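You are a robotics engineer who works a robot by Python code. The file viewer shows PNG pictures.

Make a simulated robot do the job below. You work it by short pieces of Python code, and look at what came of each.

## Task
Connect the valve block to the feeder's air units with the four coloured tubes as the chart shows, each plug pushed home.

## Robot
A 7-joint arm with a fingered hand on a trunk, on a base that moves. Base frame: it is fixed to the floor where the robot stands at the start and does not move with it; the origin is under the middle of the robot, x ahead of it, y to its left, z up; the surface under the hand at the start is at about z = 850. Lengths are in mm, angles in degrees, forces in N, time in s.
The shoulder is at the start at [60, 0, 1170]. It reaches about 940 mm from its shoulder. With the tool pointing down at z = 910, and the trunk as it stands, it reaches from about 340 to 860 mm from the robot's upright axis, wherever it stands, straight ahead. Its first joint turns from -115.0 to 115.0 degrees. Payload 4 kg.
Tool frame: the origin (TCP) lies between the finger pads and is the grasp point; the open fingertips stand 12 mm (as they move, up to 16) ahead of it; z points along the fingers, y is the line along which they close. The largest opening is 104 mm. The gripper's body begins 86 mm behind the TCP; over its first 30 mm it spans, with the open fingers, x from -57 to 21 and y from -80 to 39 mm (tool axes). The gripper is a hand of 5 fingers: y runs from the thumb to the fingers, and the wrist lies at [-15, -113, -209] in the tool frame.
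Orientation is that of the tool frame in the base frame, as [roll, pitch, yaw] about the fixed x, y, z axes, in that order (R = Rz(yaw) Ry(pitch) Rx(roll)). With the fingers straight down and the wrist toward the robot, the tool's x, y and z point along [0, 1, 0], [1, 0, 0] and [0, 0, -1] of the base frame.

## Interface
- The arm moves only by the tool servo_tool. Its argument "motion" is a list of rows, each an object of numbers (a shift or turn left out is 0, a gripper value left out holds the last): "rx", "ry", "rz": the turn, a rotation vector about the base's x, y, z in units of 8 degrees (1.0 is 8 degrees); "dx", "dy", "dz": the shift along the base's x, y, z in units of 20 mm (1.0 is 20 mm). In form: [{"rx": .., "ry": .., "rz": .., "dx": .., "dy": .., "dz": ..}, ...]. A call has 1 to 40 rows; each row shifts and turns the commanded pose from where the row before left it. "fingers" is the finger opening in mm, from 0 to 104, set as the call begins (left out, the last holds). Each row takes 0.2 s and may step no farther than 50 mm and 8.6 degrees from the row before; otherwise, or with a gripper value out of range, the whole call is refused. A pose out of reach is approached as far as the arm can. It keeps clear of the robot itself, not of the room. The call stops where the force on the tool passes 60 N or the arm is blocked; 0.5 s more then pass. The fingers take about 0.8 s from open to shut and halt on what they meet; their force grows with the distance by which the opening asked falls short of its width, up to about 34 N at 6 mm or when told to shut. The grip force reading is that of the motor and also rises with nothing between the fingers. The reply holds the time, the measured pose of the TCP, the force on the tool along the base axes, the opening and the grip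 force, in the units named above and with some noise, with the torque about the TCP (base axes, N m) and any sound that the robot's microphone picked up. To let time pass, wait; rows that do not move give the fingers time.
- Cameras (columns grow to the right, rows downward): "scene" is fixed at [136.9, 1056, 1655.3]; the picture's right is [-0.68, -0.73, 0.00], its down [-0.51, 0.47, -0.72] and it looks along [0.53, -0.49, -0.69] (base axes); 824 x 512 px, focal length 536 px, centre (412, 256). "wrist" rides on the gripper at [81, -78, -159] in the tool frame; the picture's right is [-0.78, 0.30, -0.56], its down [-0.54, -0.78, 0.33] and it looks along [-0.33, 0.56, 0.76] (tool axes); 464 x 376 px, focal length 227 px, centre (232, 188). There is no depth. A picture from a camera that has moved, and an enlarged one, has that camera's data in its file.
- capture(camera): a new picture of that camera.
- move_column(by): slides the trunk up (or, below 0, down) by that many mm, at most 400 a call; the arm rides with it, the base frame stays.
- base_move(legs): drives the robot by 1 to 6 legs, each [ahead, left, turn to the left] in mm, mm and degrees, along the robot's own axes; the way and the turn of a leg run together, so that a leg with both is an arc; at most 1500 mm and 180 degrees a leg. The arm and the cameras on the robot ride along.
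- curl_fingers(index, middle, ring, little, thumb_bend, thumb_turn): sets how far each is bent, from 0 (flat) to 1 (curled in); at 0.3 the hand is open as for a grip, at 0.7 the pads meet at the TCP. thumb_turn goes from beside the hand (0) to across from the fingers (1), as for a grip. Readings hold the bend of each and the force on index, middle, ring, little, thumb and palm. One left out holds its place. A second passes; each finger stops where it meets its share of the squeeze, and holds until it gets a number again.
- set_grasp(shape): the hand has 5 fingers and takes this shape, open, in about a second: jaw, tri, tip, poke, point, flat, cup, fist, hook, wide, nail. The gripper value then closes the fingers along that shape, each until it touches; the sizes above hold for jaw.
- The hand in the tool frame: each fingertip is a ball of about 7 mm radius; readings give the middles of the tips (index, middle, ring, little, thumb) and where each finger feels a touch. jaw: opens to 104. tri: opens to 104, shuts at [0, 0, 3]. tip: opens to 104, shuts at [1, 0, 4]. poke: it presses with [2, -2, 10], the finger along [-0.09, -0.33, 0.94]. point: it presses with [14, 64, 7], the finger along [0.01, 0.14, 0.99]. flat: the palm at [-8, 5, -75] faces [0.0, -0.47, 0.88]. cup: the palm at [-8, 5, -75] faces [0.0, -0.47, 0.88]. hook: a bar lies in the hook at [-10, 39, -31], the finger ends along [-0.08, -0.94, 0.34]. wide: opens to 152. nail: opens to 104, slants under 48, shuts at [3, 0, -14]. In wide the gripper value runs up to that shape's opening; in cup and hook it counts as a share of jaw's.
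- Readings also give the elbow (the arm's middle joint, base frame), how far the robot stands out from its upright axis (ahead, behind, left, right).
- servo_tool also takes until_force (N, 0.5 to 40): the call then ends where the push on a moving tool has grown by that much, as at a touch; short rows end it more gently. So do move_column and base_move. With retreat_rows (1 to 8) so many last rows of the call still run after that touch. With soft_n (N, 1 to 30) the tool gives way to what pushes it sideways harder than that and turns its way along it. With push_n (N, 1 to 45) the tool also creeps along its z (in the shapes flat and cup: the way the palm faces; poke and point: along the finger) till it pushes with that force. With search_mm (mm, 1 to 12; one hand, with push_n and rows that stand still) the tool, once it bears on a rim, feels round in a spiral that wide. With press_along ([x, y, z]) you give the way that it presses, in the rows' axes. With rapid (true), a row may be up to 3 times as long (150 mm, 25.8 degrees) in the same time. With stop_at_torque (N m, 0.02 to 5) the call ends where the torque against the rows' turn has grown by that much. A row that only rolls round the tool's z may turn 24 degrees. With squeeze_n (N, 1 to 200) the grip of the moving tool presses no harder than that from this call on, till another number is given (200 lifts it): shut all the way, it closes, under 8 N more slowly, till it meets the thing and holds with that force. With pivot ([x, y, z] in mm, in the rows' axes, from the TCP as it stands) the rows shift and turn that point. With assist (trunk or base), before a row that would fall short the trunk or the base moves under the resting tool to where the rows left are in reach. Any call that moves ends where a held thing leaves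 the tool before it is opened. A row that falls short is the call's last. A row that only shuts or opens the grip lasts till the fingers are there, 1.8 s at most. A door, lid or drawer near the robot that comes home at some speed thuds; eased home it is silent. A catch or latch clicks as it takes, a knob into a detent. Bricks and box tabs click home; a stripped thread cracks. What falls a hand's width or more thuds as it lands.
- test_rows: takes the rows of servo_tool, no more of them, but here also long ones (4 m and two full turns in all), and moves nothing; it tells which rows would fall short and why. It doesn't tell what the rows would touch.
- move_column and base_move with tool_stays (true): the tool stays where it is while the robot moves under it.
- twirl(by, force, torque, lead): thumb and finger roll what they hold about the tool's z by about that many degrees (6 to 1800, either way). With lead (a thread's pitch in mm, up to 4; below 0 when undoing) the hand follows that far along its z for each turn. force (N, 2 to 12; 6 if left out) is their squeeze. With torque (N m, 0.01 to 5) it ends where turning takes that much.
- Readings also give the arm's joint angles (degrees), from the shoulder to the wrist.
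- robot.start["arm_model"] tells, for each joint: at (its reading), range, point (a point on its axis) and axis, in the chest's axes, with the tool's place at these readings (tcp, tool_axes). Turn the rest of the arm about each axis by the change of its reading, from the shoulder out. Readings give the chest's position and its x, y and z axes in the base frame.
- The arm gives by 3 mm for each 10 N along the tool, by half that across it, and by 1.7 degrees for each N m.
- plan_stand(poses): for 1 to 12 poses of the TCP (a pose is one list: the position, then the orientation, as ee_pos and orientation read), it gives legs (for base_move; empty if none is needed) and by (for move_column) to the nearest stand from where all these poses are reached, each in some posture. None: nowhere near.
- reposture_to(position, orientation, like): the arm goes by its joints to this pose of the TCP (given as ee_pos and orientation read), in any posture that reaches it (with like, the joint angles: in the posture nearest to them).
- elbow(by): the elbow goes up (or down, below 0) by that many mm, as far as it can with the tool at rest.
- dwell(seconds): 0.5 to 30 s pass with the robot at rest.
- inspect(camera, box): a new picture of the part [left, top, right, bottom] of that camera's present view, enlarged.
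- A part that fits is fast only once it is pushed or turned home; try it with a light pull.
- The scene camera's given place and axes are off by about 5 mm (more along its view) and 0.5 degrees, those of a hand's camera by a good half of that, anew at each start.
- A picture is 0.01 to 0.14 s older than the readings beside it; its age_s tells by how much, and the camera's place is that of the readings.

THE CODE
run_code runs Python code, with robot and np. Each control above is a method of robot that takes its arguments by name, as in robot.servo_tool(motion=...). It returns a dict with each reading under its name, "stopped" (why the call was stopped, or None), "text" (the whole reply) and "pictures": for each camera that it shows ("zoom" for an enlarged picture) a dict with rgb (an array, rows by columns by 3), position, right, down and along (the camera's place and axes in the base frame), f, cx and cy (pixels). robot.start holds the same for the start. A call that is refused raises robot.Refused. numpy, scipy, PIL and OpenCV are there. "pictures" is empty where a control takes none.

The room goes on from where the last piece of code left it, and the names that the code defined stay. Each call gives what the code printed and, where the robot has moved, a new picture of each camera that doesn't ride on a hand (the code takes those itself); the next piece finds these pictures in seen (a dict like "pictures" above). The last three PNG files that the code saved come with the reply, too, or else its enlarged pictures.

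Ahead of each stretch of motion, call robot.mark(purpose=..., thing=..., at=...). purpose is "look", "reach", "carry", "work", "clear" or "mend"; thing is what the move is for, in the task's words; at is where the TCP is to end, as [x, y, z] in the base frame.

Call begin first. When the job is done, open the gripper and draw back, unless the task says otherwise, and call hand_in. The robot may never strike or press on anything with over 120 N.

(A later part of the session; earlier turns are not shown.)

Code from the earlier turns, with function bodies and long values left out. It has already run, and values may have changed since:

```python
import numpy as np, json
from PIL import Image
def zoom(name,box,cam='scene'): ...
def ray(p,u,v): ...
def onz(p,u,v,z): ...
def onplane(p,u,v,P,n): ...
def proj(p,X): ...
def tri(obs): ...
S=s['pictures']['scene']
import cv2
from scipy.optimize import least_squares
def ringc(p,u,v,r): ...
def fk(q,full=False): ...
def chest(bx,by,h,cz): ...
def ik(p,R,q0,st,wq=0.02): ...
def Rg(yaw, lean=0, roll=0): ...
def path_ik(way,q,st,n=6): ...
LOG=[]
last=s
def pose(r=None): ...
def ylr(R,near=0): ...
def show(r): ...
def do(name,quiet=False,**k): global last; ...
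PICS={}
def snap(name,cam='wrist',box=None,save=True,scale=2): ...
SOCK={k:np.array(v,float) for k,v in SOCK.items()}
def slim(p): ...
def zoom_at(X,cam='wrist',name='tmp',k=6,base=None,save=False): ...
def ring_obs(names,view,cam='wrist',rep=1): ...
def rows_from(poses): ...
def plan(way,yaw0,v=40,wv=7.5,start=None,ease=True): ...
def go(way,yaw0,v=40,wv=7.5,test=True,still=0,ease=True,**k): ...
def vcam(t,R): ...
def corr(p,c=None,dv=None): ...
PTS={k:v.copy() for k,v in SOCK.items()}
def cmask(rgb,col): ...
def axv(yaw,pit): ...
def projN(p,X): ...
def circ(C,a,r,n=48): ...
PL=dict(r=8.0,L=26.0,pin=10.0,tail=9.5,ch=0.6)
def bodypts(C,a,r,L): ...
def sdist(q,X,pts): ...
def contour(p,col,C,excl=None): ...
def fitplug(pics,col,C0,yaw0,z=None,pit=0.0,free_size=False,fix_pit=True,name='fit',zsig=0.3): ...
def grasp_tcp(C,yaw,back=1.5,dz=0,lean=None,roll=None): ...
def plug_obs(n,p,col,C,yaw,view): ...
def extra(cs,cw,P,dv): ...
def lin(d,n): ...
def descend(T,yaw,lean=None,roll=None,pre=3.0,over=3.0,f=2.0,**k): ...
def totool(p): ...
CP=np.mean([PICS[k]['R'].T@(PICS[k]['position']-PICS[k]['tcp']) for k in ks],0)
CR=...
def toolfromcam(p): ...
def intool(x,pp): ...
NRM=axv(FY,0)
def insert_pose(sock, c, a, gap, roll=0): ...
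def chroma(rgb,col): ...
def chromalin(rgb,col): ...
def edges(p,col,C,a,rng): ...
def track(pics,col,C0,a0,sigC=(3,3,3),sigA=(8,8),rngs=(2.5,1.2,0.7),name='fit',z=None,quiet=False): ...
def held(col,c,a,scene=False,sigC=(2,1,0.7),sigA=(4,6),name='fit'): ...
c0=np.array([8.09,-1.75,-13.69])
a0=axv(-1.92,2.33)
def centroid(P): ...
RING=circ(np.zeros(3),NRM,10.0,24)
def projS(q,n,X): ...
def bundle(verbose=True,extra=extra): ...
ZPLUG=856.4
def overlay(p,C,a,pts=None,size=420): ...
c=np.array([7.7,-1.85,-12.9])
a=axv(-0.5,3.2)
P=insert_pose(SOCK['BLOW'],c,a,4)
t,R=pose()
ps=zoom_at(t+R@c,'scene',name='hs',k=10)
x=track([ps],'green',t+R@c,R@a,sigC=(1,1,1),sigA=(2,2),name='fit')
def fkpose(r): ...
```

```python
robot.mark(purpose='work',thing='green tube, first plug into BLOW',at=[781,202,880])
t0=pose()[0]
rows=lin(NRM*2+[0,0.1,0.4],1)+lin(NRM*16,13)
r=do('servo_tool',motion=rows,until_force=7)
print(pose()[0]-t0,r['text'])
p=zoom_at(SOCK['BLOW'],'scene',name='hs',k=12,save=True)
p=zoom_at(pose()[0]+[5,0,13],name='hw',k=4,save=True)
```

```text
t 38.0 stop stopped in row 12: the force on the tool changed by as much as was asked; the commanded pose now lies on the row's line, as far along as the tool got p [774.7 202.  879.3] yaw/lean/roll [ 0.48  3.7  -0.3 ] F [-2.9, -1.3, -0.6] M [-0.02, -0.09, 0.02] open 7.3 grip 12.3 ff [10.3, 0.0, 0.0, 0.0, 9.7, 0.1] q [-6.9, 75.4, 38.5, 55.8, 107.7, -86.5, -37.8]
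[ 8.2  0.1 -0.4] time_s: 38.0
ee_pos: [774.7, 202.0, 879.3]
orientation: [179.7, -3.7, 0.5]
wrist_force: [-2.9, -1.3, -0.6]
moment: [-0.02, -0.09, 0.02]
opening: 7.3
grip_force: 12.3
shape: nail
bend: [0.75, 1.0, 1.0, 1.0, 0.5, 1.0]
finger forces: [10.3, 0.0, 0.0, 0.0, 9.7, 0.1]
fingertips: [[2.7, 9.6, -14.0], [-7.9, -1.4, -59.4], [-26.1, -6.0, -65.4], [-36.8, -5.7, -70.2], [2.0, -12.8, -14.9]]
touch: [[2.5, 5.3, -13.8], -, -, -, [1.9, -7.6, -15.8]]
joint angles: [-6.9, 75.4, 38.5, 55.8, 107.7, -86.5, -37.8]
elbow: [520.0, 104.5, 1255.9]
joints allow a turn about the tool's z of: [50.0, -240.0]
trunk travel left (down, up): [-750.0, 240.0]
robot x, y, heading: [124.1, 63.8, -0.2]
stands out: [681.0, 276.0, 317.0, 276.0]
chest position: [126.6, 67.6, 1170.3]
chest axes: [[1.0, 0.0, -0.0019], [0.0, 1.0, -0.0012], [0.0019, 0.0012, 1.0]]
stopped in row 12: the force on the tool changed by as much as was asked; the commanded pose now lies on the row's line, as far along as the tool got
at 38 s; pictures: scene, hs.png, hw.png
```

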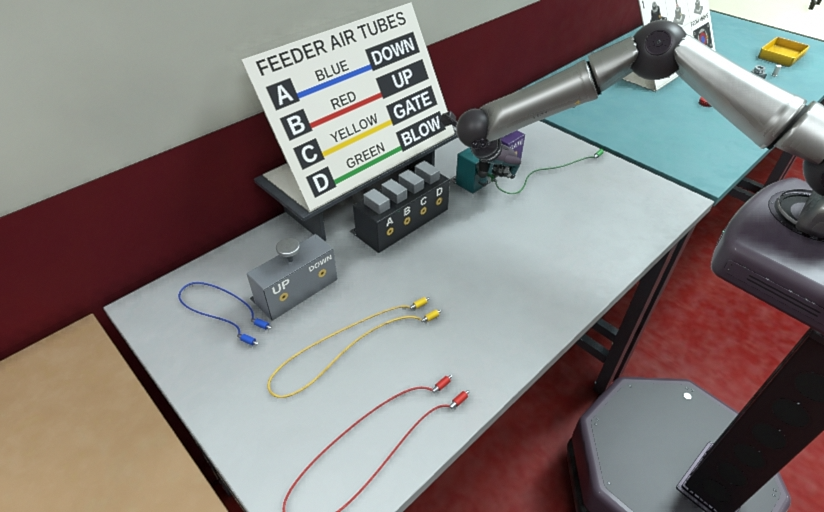

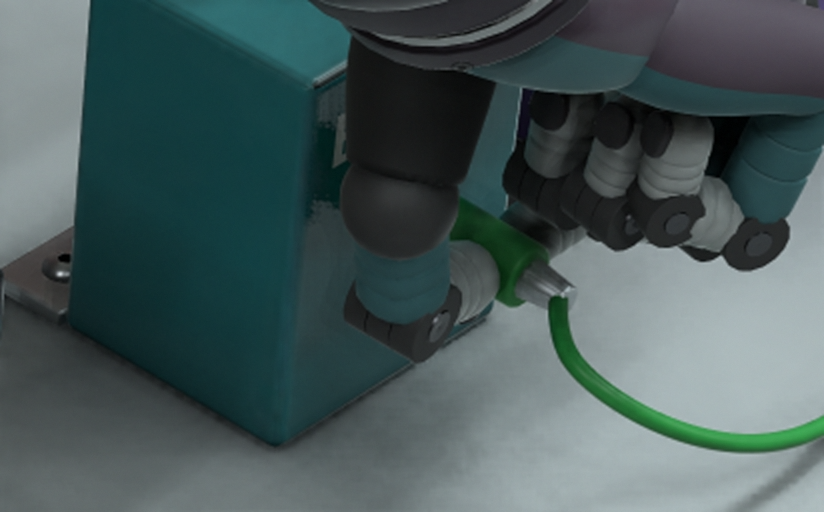

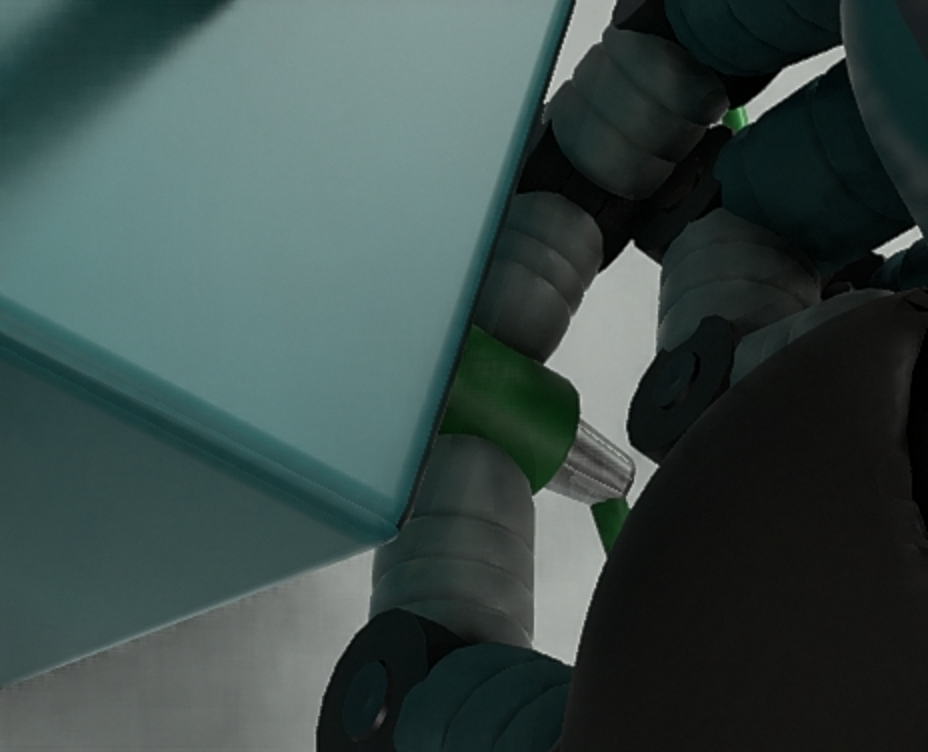

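```python
def where(col,sock,c,a,name='fit'):
    t,R=pose(); ps=zoom_at(t+R@c,'scene',name='hs',k=12); pw=zoom_at(t+R@c,name='hw',k=5)
    x=track([ps],col,t+R@c,R@a,sigC=(3,0.7,0.7),sigA=(2,2),name=name+'s')
    tw,Rw=toolfromcam(pw); y=track([pw],col,tw+Rw@c,Rw@a,sigC=(3,0.7,0.5),sigA=(2,2),name=name+'w')
    cc,aa=intool(y,pw)
    d=lambda C: np.array([(C-sock)@NRM+13,(C-sock)@np.cross([0,0,1],NRM),(C-sock)[2]])
    print('body front vs face (along, left, up): scene',d(x[:3]),'wrist',d(y[:3]),'by tcp',d(t+R@cc),'in tool',cc)
    return cc,aa
where('green',SOCK['BLOW'],c,a)
```

```text
fits green [781.41 203.75 892.92   1.     0.41] sd [0.5  0.53 0.47 1.58 1.42] n [51] med 0.15
fitw green [780.23 203.25 892.98   0.77   0.97] sd [0.26 0.29 0.46 1.07 1.67] n [43] med 0.22
body front vs face (along, left, up): scene [-5.4  -0.02 -0.82] wrist [-6.6  -0.5  -0.76] by tcp [-5.92  0.17 -1.06] in tool [  7.06  -1.81 -12.96]
at 38 s; pictures: fits.png, fitw.png
```

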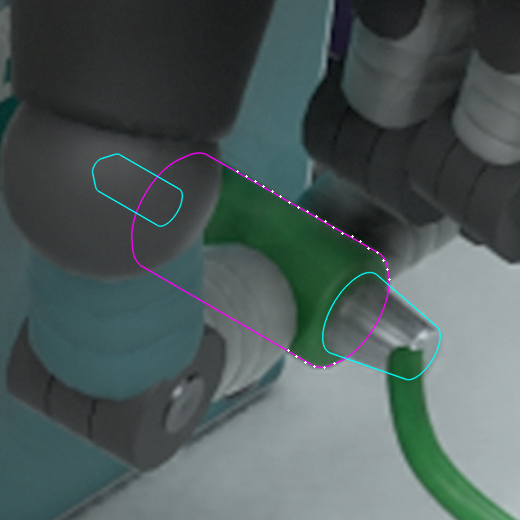

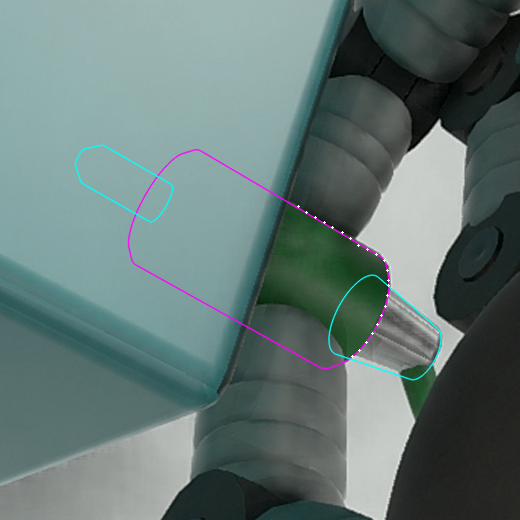

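```python
t0=pose()[0]
rows=lin(NRM*2+[0,0,0.5],2)+lin(NRM*13,11)
r=do('servo_tool',motion=rows,until_force=13,squeeze_n=18,fingers=0)
print(pose()[0]-t0,r['text'])
where('green',SOCK['BLOW'],c,a)
```

```text
t 41.1 stop stopped in row 13: the force on the tool changed by as much as was asked; the commanded pose now lies on the row's line, as far along as the tool got p [780.6 201.5 880.8] yaw/lean/roll [ 0.48  3.7  -0.3 ] F [-6.2, -1.2, 2.0] M [0.02, -0.1, -0.04] open 6.7 grip 17.7 ff [16.5, 0.1, 0.1, 0.0, 15.4, 0.0] q [-7.3, 76.1, 38.5, 53.8, 107.6, -86.9, -38.9]
[ 5.9 -0.5  1.5] time_s: 41.1
ee_pos: [780.6, 201.5, 880.8]
orientation: [179.7, -3.7, 0.5]
wrist_force: [-6.2, -1.2, 2.0]
moment: [0.02, -0.1, -0.04]
opening: 6.7
grip_force: 17.7
shape: nail
bend: [0.75, 1.0, 1.0, 1.0, 0.5, 1.0]
finger forces: [16.5, 0.1, 0.1, 0.0, 15.4, 0.0]
fingertips: [[3.3, 9.7, -13.8], [-7.9, -1.4, -59.4], [-26.1, -6.0, -65.4], [-36.8, -5.7, -70.2], [2.0, -12.8, -14.9]]
touch: [[3.9, 6.6, -13.3], -, -, -, [1.7, -8.1, -15.5]]
joint angles: [-7.3, 76.1, 38.5, 53.8, 107.6, -86.9, -38.9]
elbow: [523.5, 108.0, 1255.1]
joints allow a turn about the tool's z of: [50.0, -240.0]
trunk travel left (down, up): [-750.0, 240.0]
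robot x, y, heading: [124.3, 63.8, -0.2]
stands out: [686.0, 276.0, 318.0, 276.0]
chest position: [126.0, 66.5, 1170.4]
chest axes: [[1.0, -0.0001, -0.0014], [0.0001, 1.0, -0.0011], [0.0014, 0.0011, 1.0]]
heard: snap
stopped in row 13: the force on the tool changed by as much as was asked; the commanded pose now lies on the row's line, as far along as the tool got
fits green [786.75 203.85 893.71   1.36   0.01] sd [0.52 0.52 0.47 1.53 1.35] n [51] med 0.11
fitw green [785.98 204.06 894.66   0.59   0.37] sd [0.26 0.34 0.47 1.37 1.72] n [33] med 0.13
body front vs face (along, left, up): scene [-0.06 -0.05 -0.03] wrist [-0.83  0.18  0.92] by tcp [-0.64 -0.35  0.42] in tool [  6.44  -1.92 -12.98]
at 41 s; pictures: scene, fits.png, fitw.png
```

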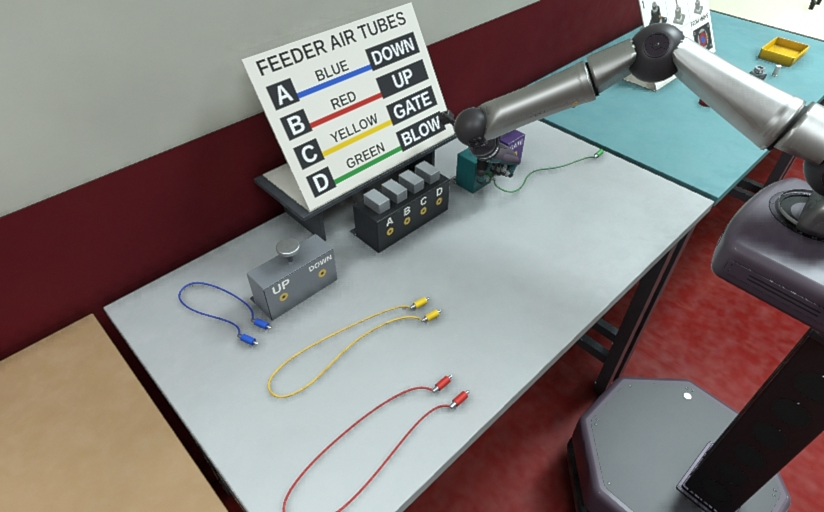

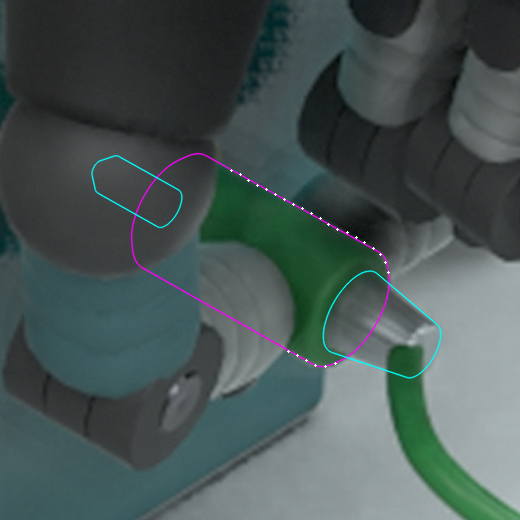

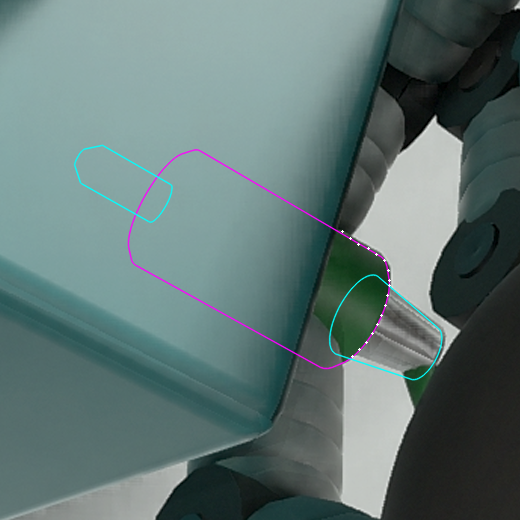

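```python
t0=pose()[0]
r=do('servo_tool',motion=lin(-NRM*3.8-[0,0,0.4],3)+[dict(dx=0.0)]*3)
print(pose()[0]-t0,r.get('mean force'),r.get('heard'))
where('green',SOCK['BLOW'],c,a)
pS=zoom_at([720,-130,857],'scene',name='g2s',k=8,save=True)
```

```text
t 42.9 stop None p [780.3 201.9 880.6] yaw/lean/roll [ 0.49  3.5  -0.2 ] F [2.2, -0.3, 0.0] M [-0.01, 0.04, -0.01] open 6.1 grip 18.7 ff [16.8, 0.1, 0.0, 0.0, 16.2, 0.0] q [-7.1, 75.7, 38.6, 54.7, 107.6, -86.8, -38.6]
[-0.3  0.4 -0.2] [0.71, -0.33, -0.22] None
fits green [786.66 203.96 893.8    1.26  -0.04] sd [0.52 0.52 0.46 1.53 1.34] n [50] med 0.1
fitw green [784.45 204.34 894.62   0.49   0.49] sd [0.26 0.35 0.47 1.4  1.78] n [33] med 0.26
body front vs face (along, left, up): scene [-0.15  0.06  0.06] wrist [-2.35  0.49  0.88] by tcp [0.43 0.23 0.12] in tool [  7.75  -2.14 -12.82]
at 43 s; pictures: scene, fits.png, fitw.png, g2s.png
```

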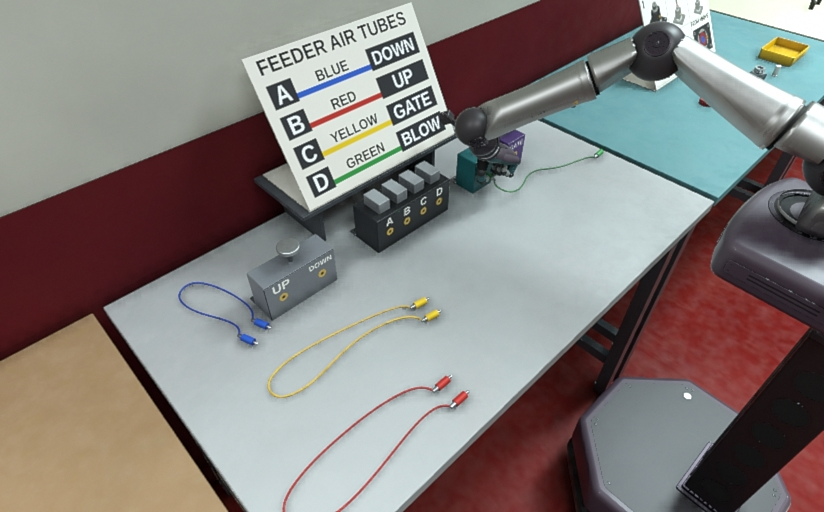

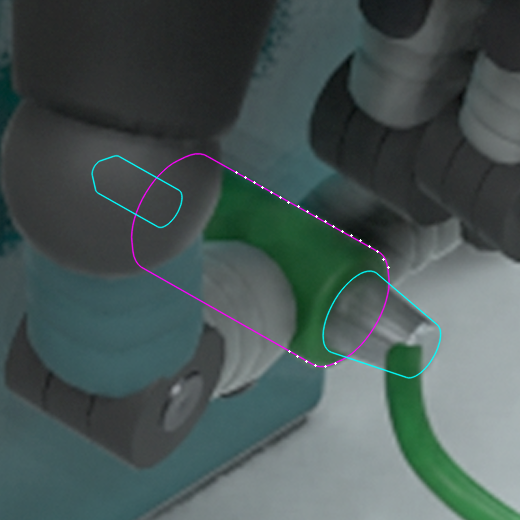

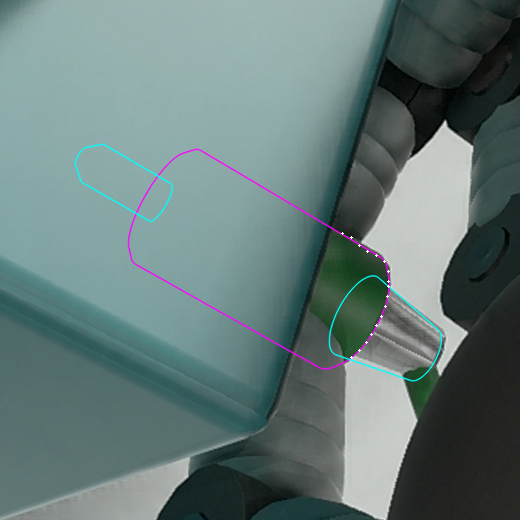

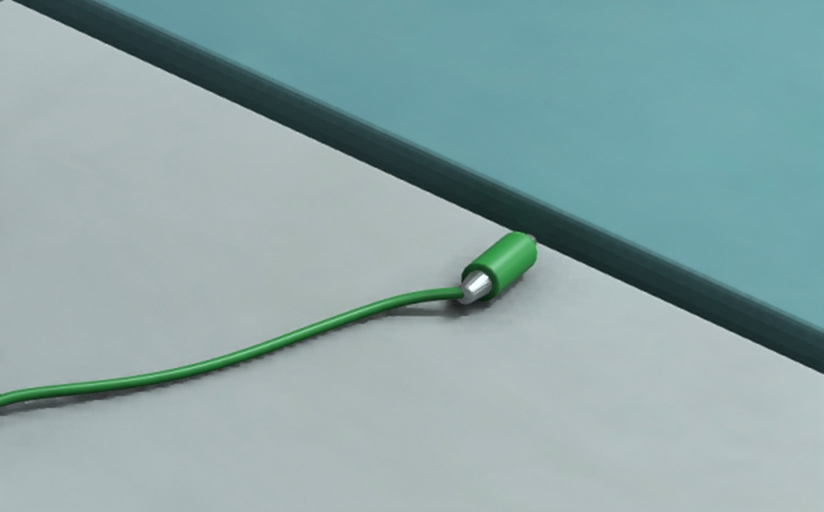

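```python
r=do('servo_tool',motion=lin(-NRM*1.6,1)+[dict(dx=0.0)]*3); print(r.get('mean force'),r.get('heard'))
where('green',SOCK['BLOW'],c,a,name='tmp')
C=onz(corr(pS),503,264,ZPLUG); print(C)
x=fitplug([pS],'green',C,-70,z=ZPLUG,name='tmp')
x=track([pS],'green',x[:3],axv(x[3],0),sigC=(3,3,.01),sigA=(6,.01),name='fit')
G2=x[:3].copy(); G2yaw=x[3]
print('edge',onz(corr(pS),400,180,849.5),onz(corr(pS),800,365,849.5))
```

```text
t 43.7 stop None p [779.8 202.3 880.6] yaw/lean/roll [ 0.49  3.5  -0.2 ] F [4.9, -1.8, -1.0] M [0.0, 0.07, -0.02] open 6.1 grip 18.0 ff [16.8, 0.1, 0.1, 0.0, 16.0, 0.1] q [-7.1, 75.6, 38.6, 54.9, 107.6, -86.9, -38.5]
[4.64, -0.59, -0.42] None
tmps green [786.66 204.32 893.87   1.13   0.1 ] sd [0.52 0.52 0.46 1.53 1.34] n [50] med 0.13
tmpw green [784.46 204.74 894.71   0.54   0.57] sd [0.26 0.35 0.47 1.38 1.78] n [34] med 0.14
body front vs face (along, left, up): scene [-0.14  0.43  0.13] wrist [-2.33  0.9   0.97] by tcp [0.42 0.72 0.09] in tool [  8.23  -2.22 -12.76]
[ 689.  -136.3  856.4]
tmp green C [ 689.21 -134.98  856.38] yaw -84.7 pit 0.0 r 6.85 L 26.00 rms 1.48
fit green [ 689.14 -134.98  856.38  -84.67    0.  ] sd [0.09 0.21 0.01 0.41 0.01] n [114] med 0.33
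edge [ 747.18 -164.67  849.5 ] [ 595.11 -168.3   849.5 ]
at 44 s; pictures: scene, tmpw.png, tmp.png, fit.png
```

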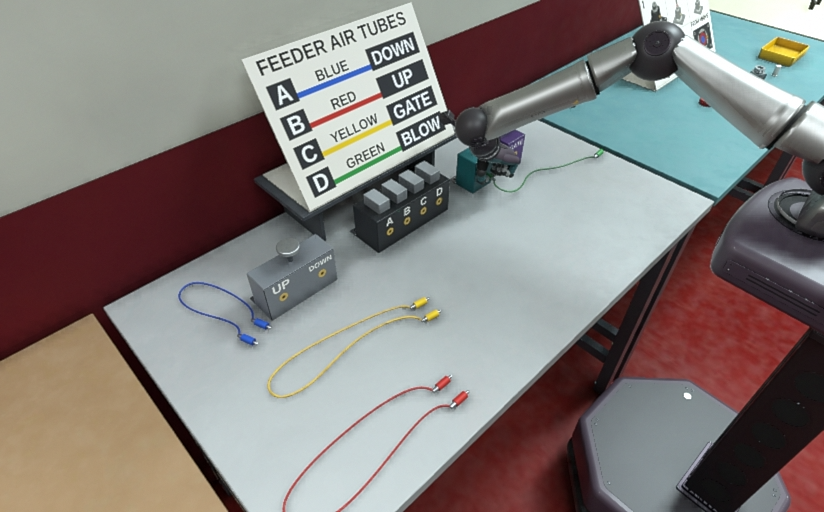

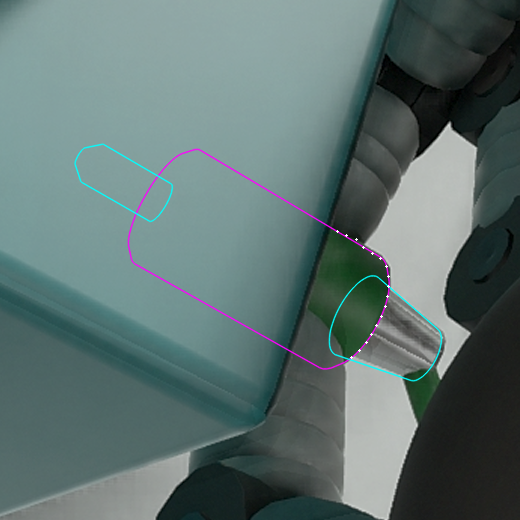

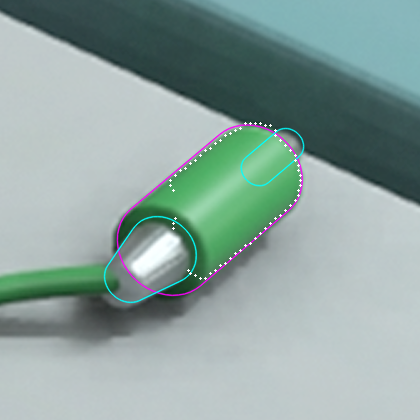

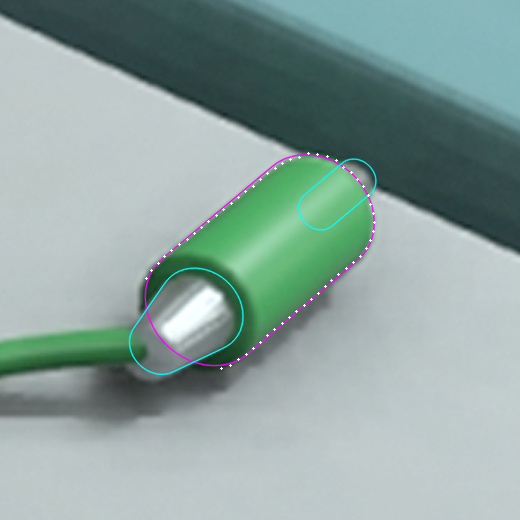

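```python
PINCH=np.array([2.4,-1.2,-13.8]); LEAN=2; ROLL=0
T=grasp_tcp(G2,G2yaw,back=4.5,dz=24); print(T)
t0=pose()[0]
way=[(t0+[-8,0,24],0.5,3.4),([725,140,935],-18,3),([694,-95,905],-76,2),(T,G2yaw,LEAN,ROLL)]
rows=[dict(dx=0.0)]*2+plan(way,0,v=42,wv=7.8); print(len(rows))
print(robot.test_rows(motion=rows)['text'])
st=(124,64,0,1170)
q=path_ik([(t0,0,3)]+[(w_[0],w_[1],w_[2]) for w_ in way]+[(T-[0,0,24],G2yaw,2),([700,200,930],-20,2),([777,357,880],0,3)],np.array(last['joint angles']),st)
```

```text
[ 687.35 -128.7   866.51]
15
every row is in reach
fingertips at the last pose, as now bent (base frame): [[677.0, -133.0, 881.0], [686.0, -119.0, 926.0], [688.0, -100.0, 931.0], [688.0, -89.0, 936.0], [699.0, -131.0, 882.0]]
[771.8 202.3 904.6] 0.5 3.4 q [ -7.  73.  39.  56. 109. -88. -39.] err 0.0 elbow [ 516.  102. 1271.]
[725, 140, 935] -18 3 q [  2.  66.  40.  66. 117. -93. -25.] err 0.0 elbow [ 504.   54. 1310.]
[694, -95, 905] -76 2 q [  25.   73.   35.   53.  135. -100.   -6.] err 0.0 elbow [ 487.  -78. 1270.]
[ 687.35 -128.7   866.51] -84.67214536281033 2 q [ 27.  79.  34.  47. 137. -99.  -4.] err 0.0 elbow [ 488.  -96. 1237.]
[ 687.35 -128.7   842.51] -84.67214536281033 2 q [ 27.  82.  33.  45. 136. -98.  -4.] err 0.0 elbow [ 492.  -94. 1221.]
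[700, 200, 930] -20 2 q [ -4.  68.  42.  65. 120. -97. -19.] err 0.0 elbow [ 507.   86. 1300.]
[777, 357, 880] 0 3 q [ -35.   96.   38.    2.  111. -102.  -54.] err 3.1 elbow [ 468.  263. 1134.]
at 44 s; pictures: scene
```

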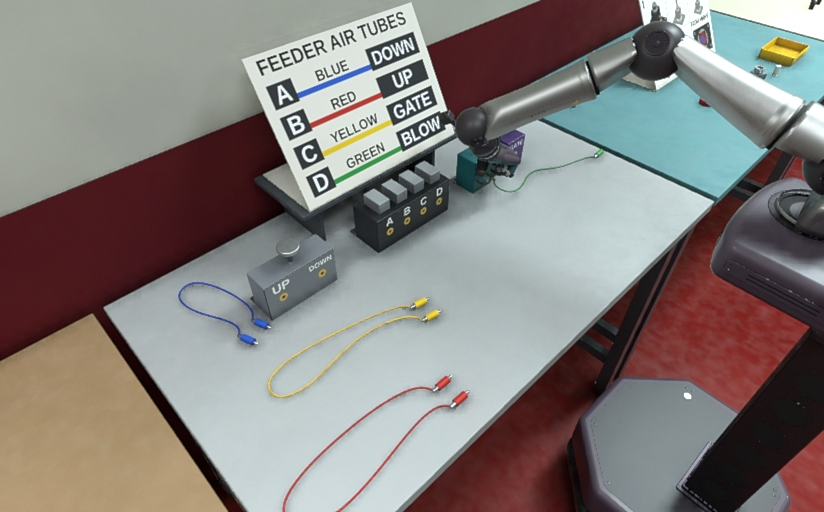

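```python
def release(thing,up=26,back=10,opening=26):
    t0,R=pose(); e=t0+[0,0,up]-NRM*back
    robot.mark(purpose='clear',thing=thing,at=[float(v) for v in e])
    rows=[dict(dx=0.0)]*2+lin(np.array([0,0,up*0.3])-NRM*back*0.2,1)+lin(np.array([0,0,up*0.7])-NRM*back*0.8,1)
    return do('servo_tool',motion=rows,fingers=opening)
r=release('green tube, first plug')
robot.mark(purpose='reach',thing='green tube, second plug',at=[float(v) for v in T-[0,0,24]])
r=go(way[1:],0,v=42,wv=7.8)
print(r['fingertips'])
def ground(col,C,yaw,scene=True,name='fit',sig=3):
    pw=zoom_at(C,name='gw',k=4); ps=[pw]
    x=track(ps,col,np.r_[C[:2],ZPLUG],axv(yaw,0),sigC=(sig,sig,.3),sigA=(6,.01),name=name)
    c_,a_=intool(x,pw); t,R=pose(); print('by tcp',t+R@c_)
    return (x[:3]+t+R@c_)/2,x[3]
G2n,G2yaw=ground('green',G2,G2yaw)
p=zoom_at(SOCK['BLOW'],'scene',name='hs',k=10,save=True)
```

```text
t 46.5 stop None p [767.3 201.5 907.5] yaw/lean/roll [ 0.48  3.6  -0.3 ] F [0.0, -0.2, 0.2] M [0.01, 0.01, 0.01] open 26.7 grip 0.0 ff [0.1, 0.0, 0.1, 0.0, 0.1, 0.1] q [-5.7, 71.4, 39.7, 59.8, 108.6, -87.9, -37.2]
t 50.2 stop None p [ 687.5 -128.9  865.1] yaw/lean/roll [-84.5   2.1   0.1] F [0.5, -0.4, -0.1] M [-0.02, 0.03, 0.02] open 26.7 grip 0.0 ff [0.0, 0.1, 0.0, 0.1, 0.0, 0.1] q [28.2, 78.5, 34.3, 48.2, 136.4, -98.5, -3.5]
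[[1.6, 20.5, -14.2], [-8.7, -4.0, -47.0], [-24.8, -7.7, -55.6], [-36.1, -8.9, -62.6], [2.7, -20.8, -15.6]]
fit green [ 689.24 -135.68  856.43  -85.25   -0.  ] sd [0.16 0.28 0.3  0.23 0.01] n [75] med 0.18
by tcp [ 689.09 -138.63  857.23]
at 50 s; pictures: scene, fit.png, hs.png
```

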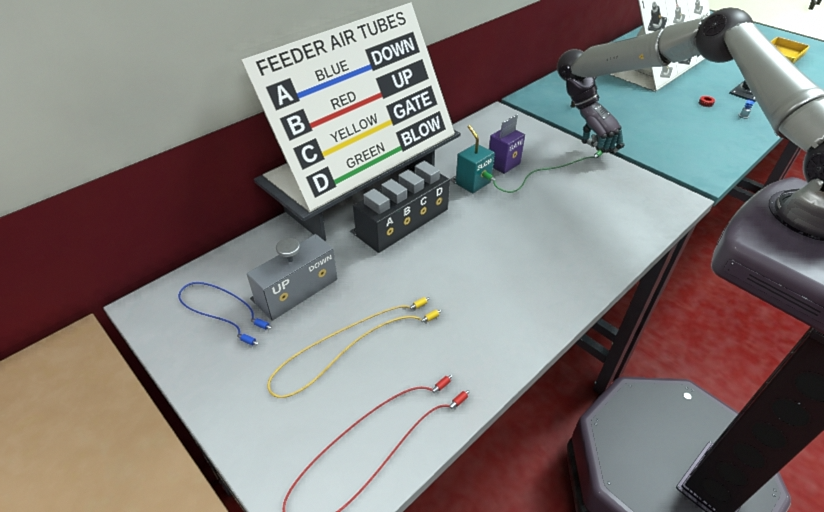

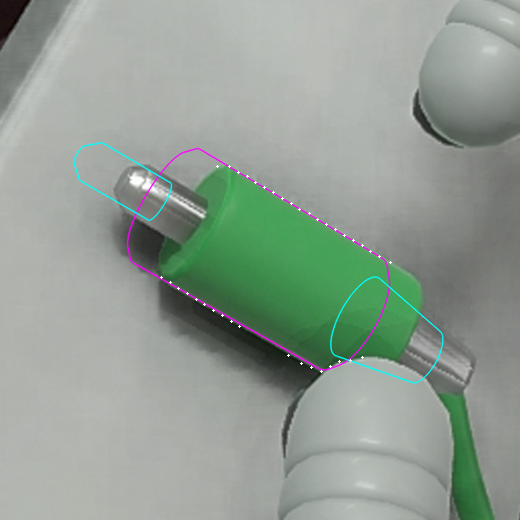

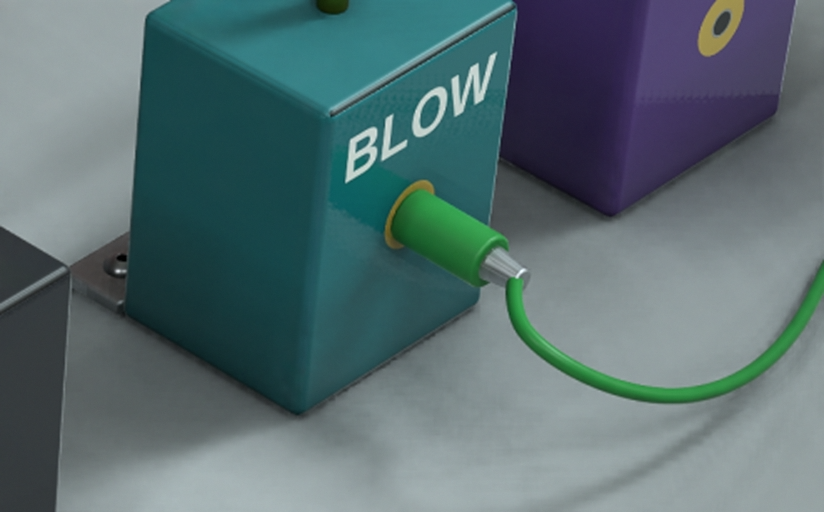

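```python
def ground(col,C,yaw,name='fit'):
    pw=zoom_at(C,name='gw',k=3.5); C=np.r_[C[:2],ZPLUG]
    x=track([pw],col,C,axv(yaw,0),sigC=(8,8,.3),sigA=(10,.01),rngs=(6,5,3,1.5,0.7),name=name)
    c_,a_=intool(x,pw); t,R=pose(); Cb=t+R@c_; print('by tcp',Cb)
    return np.r_[Cb[:2],ZPLUG],x[3]
G2n,G2yaw=ground('green',G2+[0,4,0],G2yaw)
```

```text
fit green [ 689.03 -131.59  856.64  -85.24   -0.  ] sd [0.14 0.12 0.28 0.2  0.01] n [115] med 0.32
by tcp [ 688.87 -134.53  857.44]
at 50 s; pictures: fit.png
```

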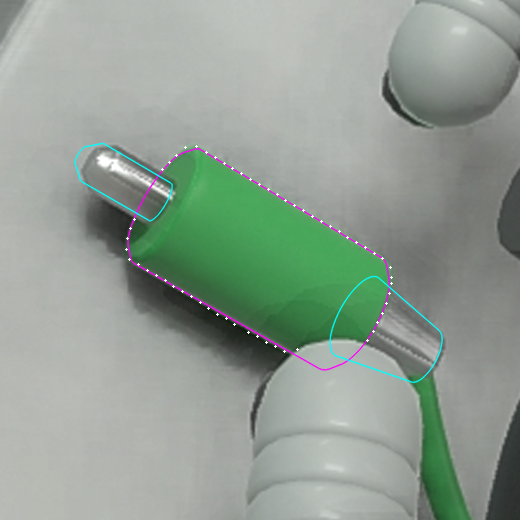

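```python
def pick(col,C,yaw,side=0.0,back=4.5):
    T=grasp_tcp(C,yaw,back=back)+side*np.cross(axv(yaw,0),[0,0,1])
    r=descend(T,yaw,pre=3,over=4,f=3.0); print('aim',T,r.get('touch'))
    if abs(pose()[0][2]-T[2])>2.2 or r['stopped'] is None:
        print('unexpected height'); zoom_at(pose()[0]+[0,0,12],name='h1',k=3.5,save=True); return None
    return shut(col)
def shut(col):
    r=do('servo_tool',motion=[dict(dx=0.0)]*4,fingers=0,squeeze_n=8,push_n=3); print(r['fingertips'],r.get('touch'))
    t,R=pose(); pw=zoom_at(t+R@np.array([9,-1,-14]),name='hw',k=4.5); tw,Rw=toolfromcam(pw)
    C=tw+Rw@np.array([7.8,-1.3,-14.2]); a_=Rw[:,0].copy(); a_[2]=0; a_/=np.linalg.norm(a_)
    x=track([pw],col,C,a_,sigC=(4,4,.4),sigA=(6,.5),rngs=(4,3,1.5,0.7)); c_,a_=intool(x,pw)
    print('in tool',c_,np.degrees([np.arctan2(a_[1],a_[0]),np.arcsin(a_[2])])); return c_,a_
res=pick('green',G2n,G2yaw)
```

```text
t 53.2 stop stopped in row 12: the force on the tool changed by as much as was asked; the commanded pose now lies on the row's line, as far along as the tool got p [ 686.  -127.   842.3] yaw/lean/roll [-85.1   2.1   0. ] F [-0.2, 0.4, 0.7] M [0.0, 0.01, 0.02] open 25.9 grip 0.1 ff [1.3, 0.0, 0.0, 0.0, 0.1, 0.0] q [27.9, 81.0, 34.1, 47.0, 136.0, -97.3, -3.1]
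aim [ 687.14 -128.23  842.52] [[5.9, 16.1, -6.0], None, None, None, None]
t 55.5 stop None p [ 687.3 -126.9  842.5] yaw/lean/roll [-85.1   2.1   0. ] F [0.7, 1.0, 3.3] M [-0.07, 0.06, -0.02] open 9.0 grip 7.7 ff [10.6, 0.0, 0.0, 0.0, 8.0, 0.0] q [27.8, 81.1, 34.1, 46.7, 136.0, -97.3, -3.2]
[[4.1, 9.4, -13.5], [-8.6, -2.5, -58.1], [-25.4, -4.5, -64.8], [-36.4, -5.9, -69.8], [3.1, -13.0, -14.8]] [[4.4, 7.9, -13.7], None, None, None, [2.5, -8.7, -15.5]]
fit green [ 690.02 -133.52  857.69  -82.16   -0.21] sd [0.21 0.17 0.34 0.39 0.49] n [98] med 0.36
in tool [  7.27  -2.43 -14.71] [-2.94  2.36]
at 56 s; pictures: scene, fit.png
```

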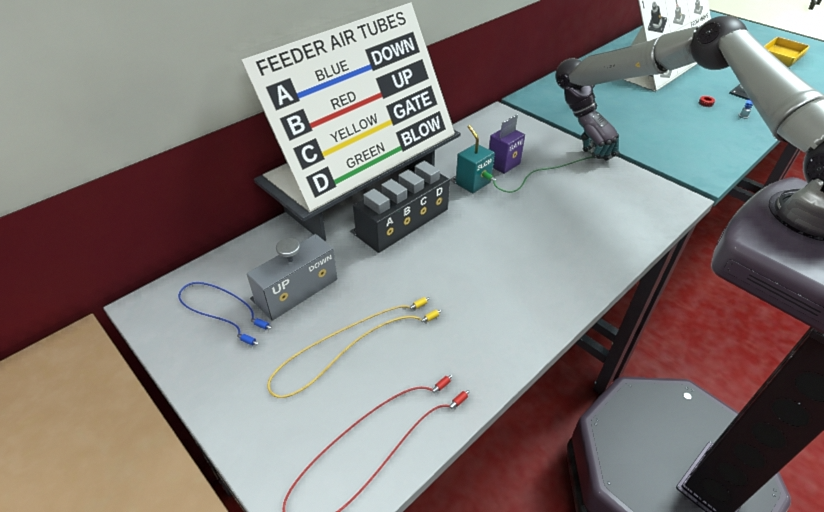

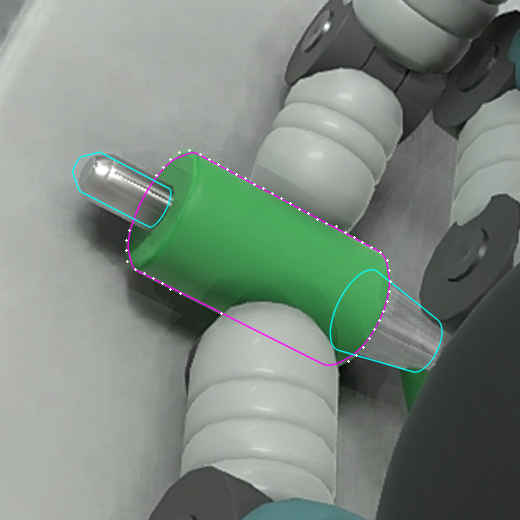

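```python
c,a=res
P=insert_pose(SOCK['D'],c,a,72); print(P)
robot.mark(purpose='carry',thing='green tube, second plug to D',at=[776,357,880])
t0=pose()[0]; BM=np.array([30,335,0.])
e=P[0]-BM+[0,0,3]
rows=lin([0,0,5],1)+lin([0,0,8],1)+plan([(t0+[-3,25,38],-75,2),(e+[-2,-25,6],P[1]-10,P[2]),(e,P[1],P[2])],-85,v=35,wv=7.8,start=(t0+[0,0,13],pose()[1]))
print(robot.test_rows(motion=rows)['text'])
r=do('servo_tool',motion=rows,squeeze_n=11,fingers=0)
if r['stopped'] is None:
    r=do('base_move',legs=[[float(BM[0]),float(BM[1]),0]]); print(r['robot x, y, heading'])
p=snap('w6')
c,a=held('green',c+[0,0.5,1],a,name='fit1')
```

```text
(array([694.48, 354.91, 878.72]), np.float64(-1.614180766203622), np.float64(2.358640347405037), 0)
every row is in reach
fingertips at the last pose, as now bent (base frame): [[667.0, 9.0, 894.0], [654.0, 22.0, 938.0], [637.0, 25.0, 944.0], [625.0, 26.0, 949.0], [667.0, 32.0, 895.0]]
t 59.5 stop None p [664.5  18.9 878.8] yaw/lean/roll [-1.99  2.    0.3 ] F [-0.3, -0.2, 0.2] M [-0.02, 0.03, -0.04] open 8.2 grip 11.2 ff [9.9, 0.1, 0.1, 0.0, 9.8, 0.0] q [19.7, 60.3, 38.4, 95.5, 101.3, -72.6, -28.1]
t 62.1 stop None p [693.6 357.8 880.4] yaw/lean/roll [-1.79  2.    0.3 ] F [-0.9, -0.2, -0.1] M [0.02, -0.03, 0.03] open 8.3 grip 11.0 ff [9.9, 0.0, 0.1, 0.0, 9.8, 0.1] q [19.6, 60.2, 38.4, 95.6, 101.4, -72.7, -28.0]
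[154.9, 404.6, 0.3]
fit1 green [697.18 360.49 893.69  -2.    -4.4 ] sd [0.21 0.23 0.39 1.19 2.11] n [99] med 0.26
in tool [  7.18  -2.35 -14.51] axis yaw/pitch in tool [0.14 6.47] tip [ 29.98  -2.29 -11.93] tip in base [720.05 359.69 891.93]
at 62 s; pictures: scene, w6.png, fit1.png
```

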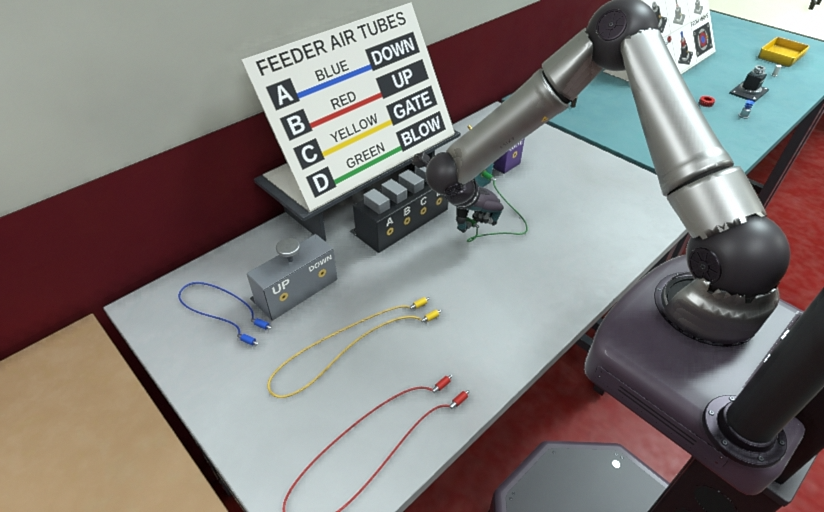

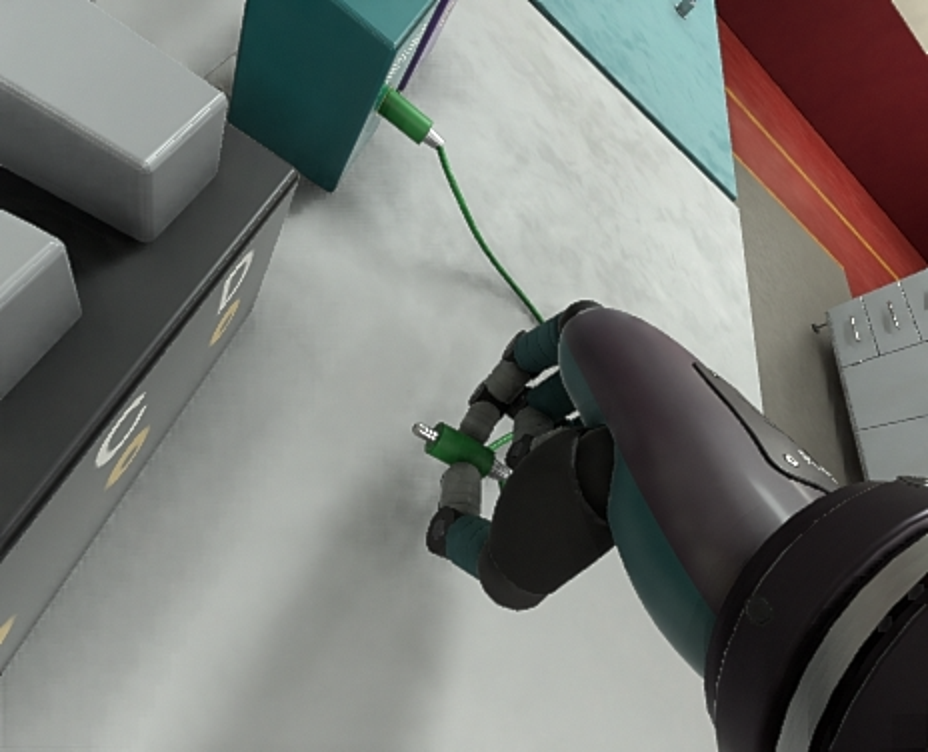

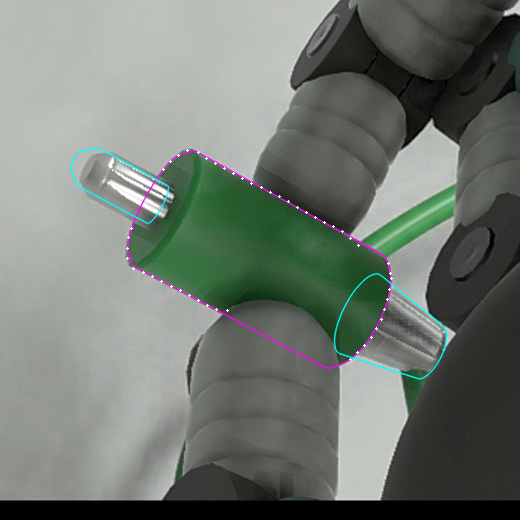

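```python
def camfromtcp(p):
    t,R=pose(); M=R@CR; return dict(p,position=t+R@CP,right=M[:,0],down=M[:,1],along=M[:,2])
def ring_edge(p,X,nm='ring',rng=(3.5,2,1)):
    # place of a socket (in the frame of picture p, already corrected) from its ring's outer edge; height is held
    im=cv2.GaussianBlur(p['rgb'].astype(np.float32),(0,0),0.8); K=im[...,0]-im[...,2]
    X=np.array(X,float); X0=X.copy(); sc=p['f']/((X-p['position'])@p['along'])
    u=proj(p,X); m=(K>max(14,0.5*np.percentile(K[max(0,int(u[1]-12*sc)):int(u[1]+12*sc),max(0,int(u[0]-12*sc)):int(u[0]+12*sc)],98))).astype(np.uint8)
    m=cv2.morphologyEx(m,cv2.MORPH_CLOSE,np.ones((3,3),np.uint8))
    n,lab,st,cen=cv2.connectedComponentsWithStats(m); ok=[i for i in range(1,n) if st[i,4]>30 and np.linalg.norm(cen[i]-u)<10*sc]
    ys,xs=np.where(np.isin(lab,ok)); h=cv2.convexHull(np.c_[xs,ys].astype(np.float32))[:,0,:]+.5
    cen=centroid(h.astype(float))
    R=least_squares(lambda d: centroid(projN(p,X0+np.r_[d,0]+RING))-cen,[0,0]); X=X0+np.r_[R.x,0]
    t=p['rgb'].copy(); cv2.polylines(t,[((projN(p,X+RING)-.5)*8).astype(np.int32)],True,(255,0,255),1,cv2.LINE_AA,3)
    return X,t
def scene_plug(col,c,a,name='fits'):
    t,R=pose(); ps=zoom_at(t+R@c,'scene',name='hs',k=12)
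    x=track([ps],col,t+R@c,R@a,sigC=(0.8,0.8,0.8),sigA=(1.5,1.5),rngs=(3,2,1.2,0.7),name=name)
    print('scene shift',x[:3]-(t+R@c)); return x[:3]-(t+R@c)
def look_socket(n):
    p=zoom_at(SOCK[n],name='rw',k=5); X,t=ring_edge(corr(camfromtcp(p)),SOCK[n]); X2,_=ring_edge(corr(p),SOCK[n])
    Image.fromarray(t).resize((928,752),Image.BICUBIC).save('ring.png'); print(n,'by tcp',X-SOCK[n],'by cam',X2-SOCK[n]); return X
def debias(c,a):
    tip=c+a*22.95+np.array([-0.45,0.25,0]); yw,pt=np.degrees([np.arctan2(a[1],a[0]),np.arcsin(a[2])]); a2=axv(yw-0.6,pt-2.8)
    return tip-a2*22.95,a2
c,a=debias(c,a); print(c,a)
XD=look_socket('D'); ds=scene_plug('green',c,a)
```

```text
[  6.63  -1.86 -13.4 ] [ 1.   -0.01  0.06]
D by tcp [ 1.66 -0.25  0.  ] by cam [-1.71  0.89  0.  ]
fits green [698.34 359.08 893.25  -0.59  -2.08] sd [0.44 0.49 0.53 1.03 1.07] n [67] med 0.22
scene shift [-1.47 -0.31 -0.78]
at 62 s; pictures: ring.png, fits.png
```

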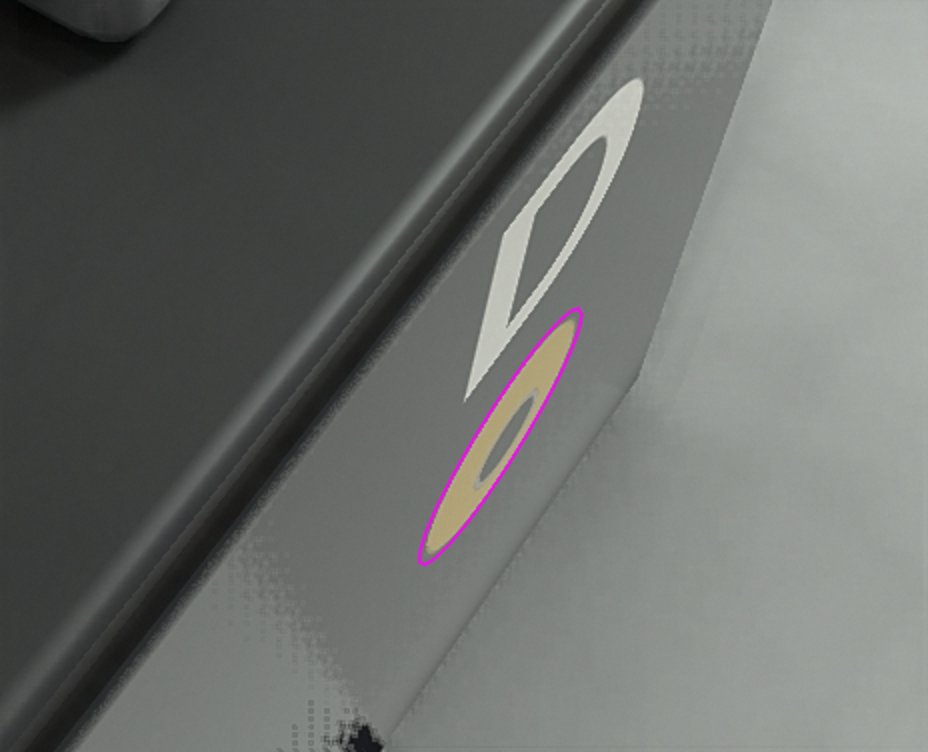

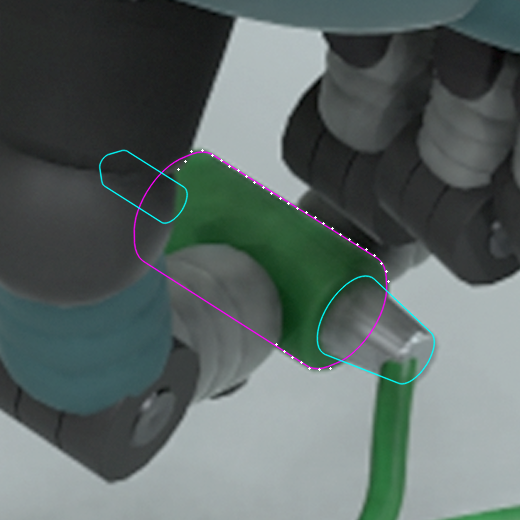

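```python
def combine(n,X,ds,c):
    t,R=pose(); rw=SOCK[n]-(t+R@CP); rs=(t+R@c)-corr(dict(S,cam='scene'))['position']; rs/=np.linalg.norm(rs)
    A=[np.array([1,0,-rw[0]/rw[2]])/0.4,np.array([0,1,-rw[1]/rw[2]])/0.4]; b=[-(X-SOCK[n])[0]/0.4,-(X-SOCK[n])[1]/0.4]
    if ds is not None:
        M=np.eye(3)-np.outer(rs,rs); A+=list(M/0.5); b+=list(M@ds*1.25/0.5)
    A+=list(np.eye(3)/1.5); b+=[0,0,0]
    d=np.linalg.lstsq(np.array(A),np.array(b),rcond=None)[0]; print('delta',d); return d
def approach(n,c,a,d,gap=3.5):
    P=insert_pose(SOCK[n]-d,c,a,gap); t0=pose()[0]
    mid=P[0]-NRM*np.clip((P[0]-t0)@NRM*0.45,0,30)
    return go([(mid,)+P[1:],P],0,v=22)
def tipcheck(n,col,c,a):
    t,R=pose(); ds=scene_plug(col,c,a); e=t+R@(c+a*22.95)-SOCK[n]; L=np.cross([0,0,1],NRM)
    e1=np.array([e@NRM,e@L,e[2]]); e+=ds*1.25; e2=np.array([e@NRM,e@L,e[2]]); print('tip vs socket (along,left,up): by reading',e1,'with scene',e2); return e2
d=combine('D',XD,ds,c)
r=approach('D',c,a,d); e=tipcheck('D','green',c,a)
```

```text
delta [-1.56 -0.29 -0.94]
t 63.5 stop None p [763.6 356.8 880.2] yaw/lean/roll [ 0.69  3.5  -0.1 ] F [0.1, -0.4, -0.3] M [0.03, -0.03, 0.02] open 8.3 grip 11.0 ff [9.9, 0.1, 0.0, 0.1, 9.8, 0.0] q [16.6, 65.2, 37.6, 81.6, 100.3, -73.5, -36.9]
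fits green [768.69 358.56 893.57   1.79  -0.69] sd [0.46 0.48 0.51 1.03 1.06] n [68] med 0.22
scene shift [-0.69 -0.19 -0.41]
tip vs socket (along,left,up): by reading [-3.81 -0.03  0.19] with scene [-4.68 -0.25 -0.32]
at 64 s; pictures: scene, fits.png
```

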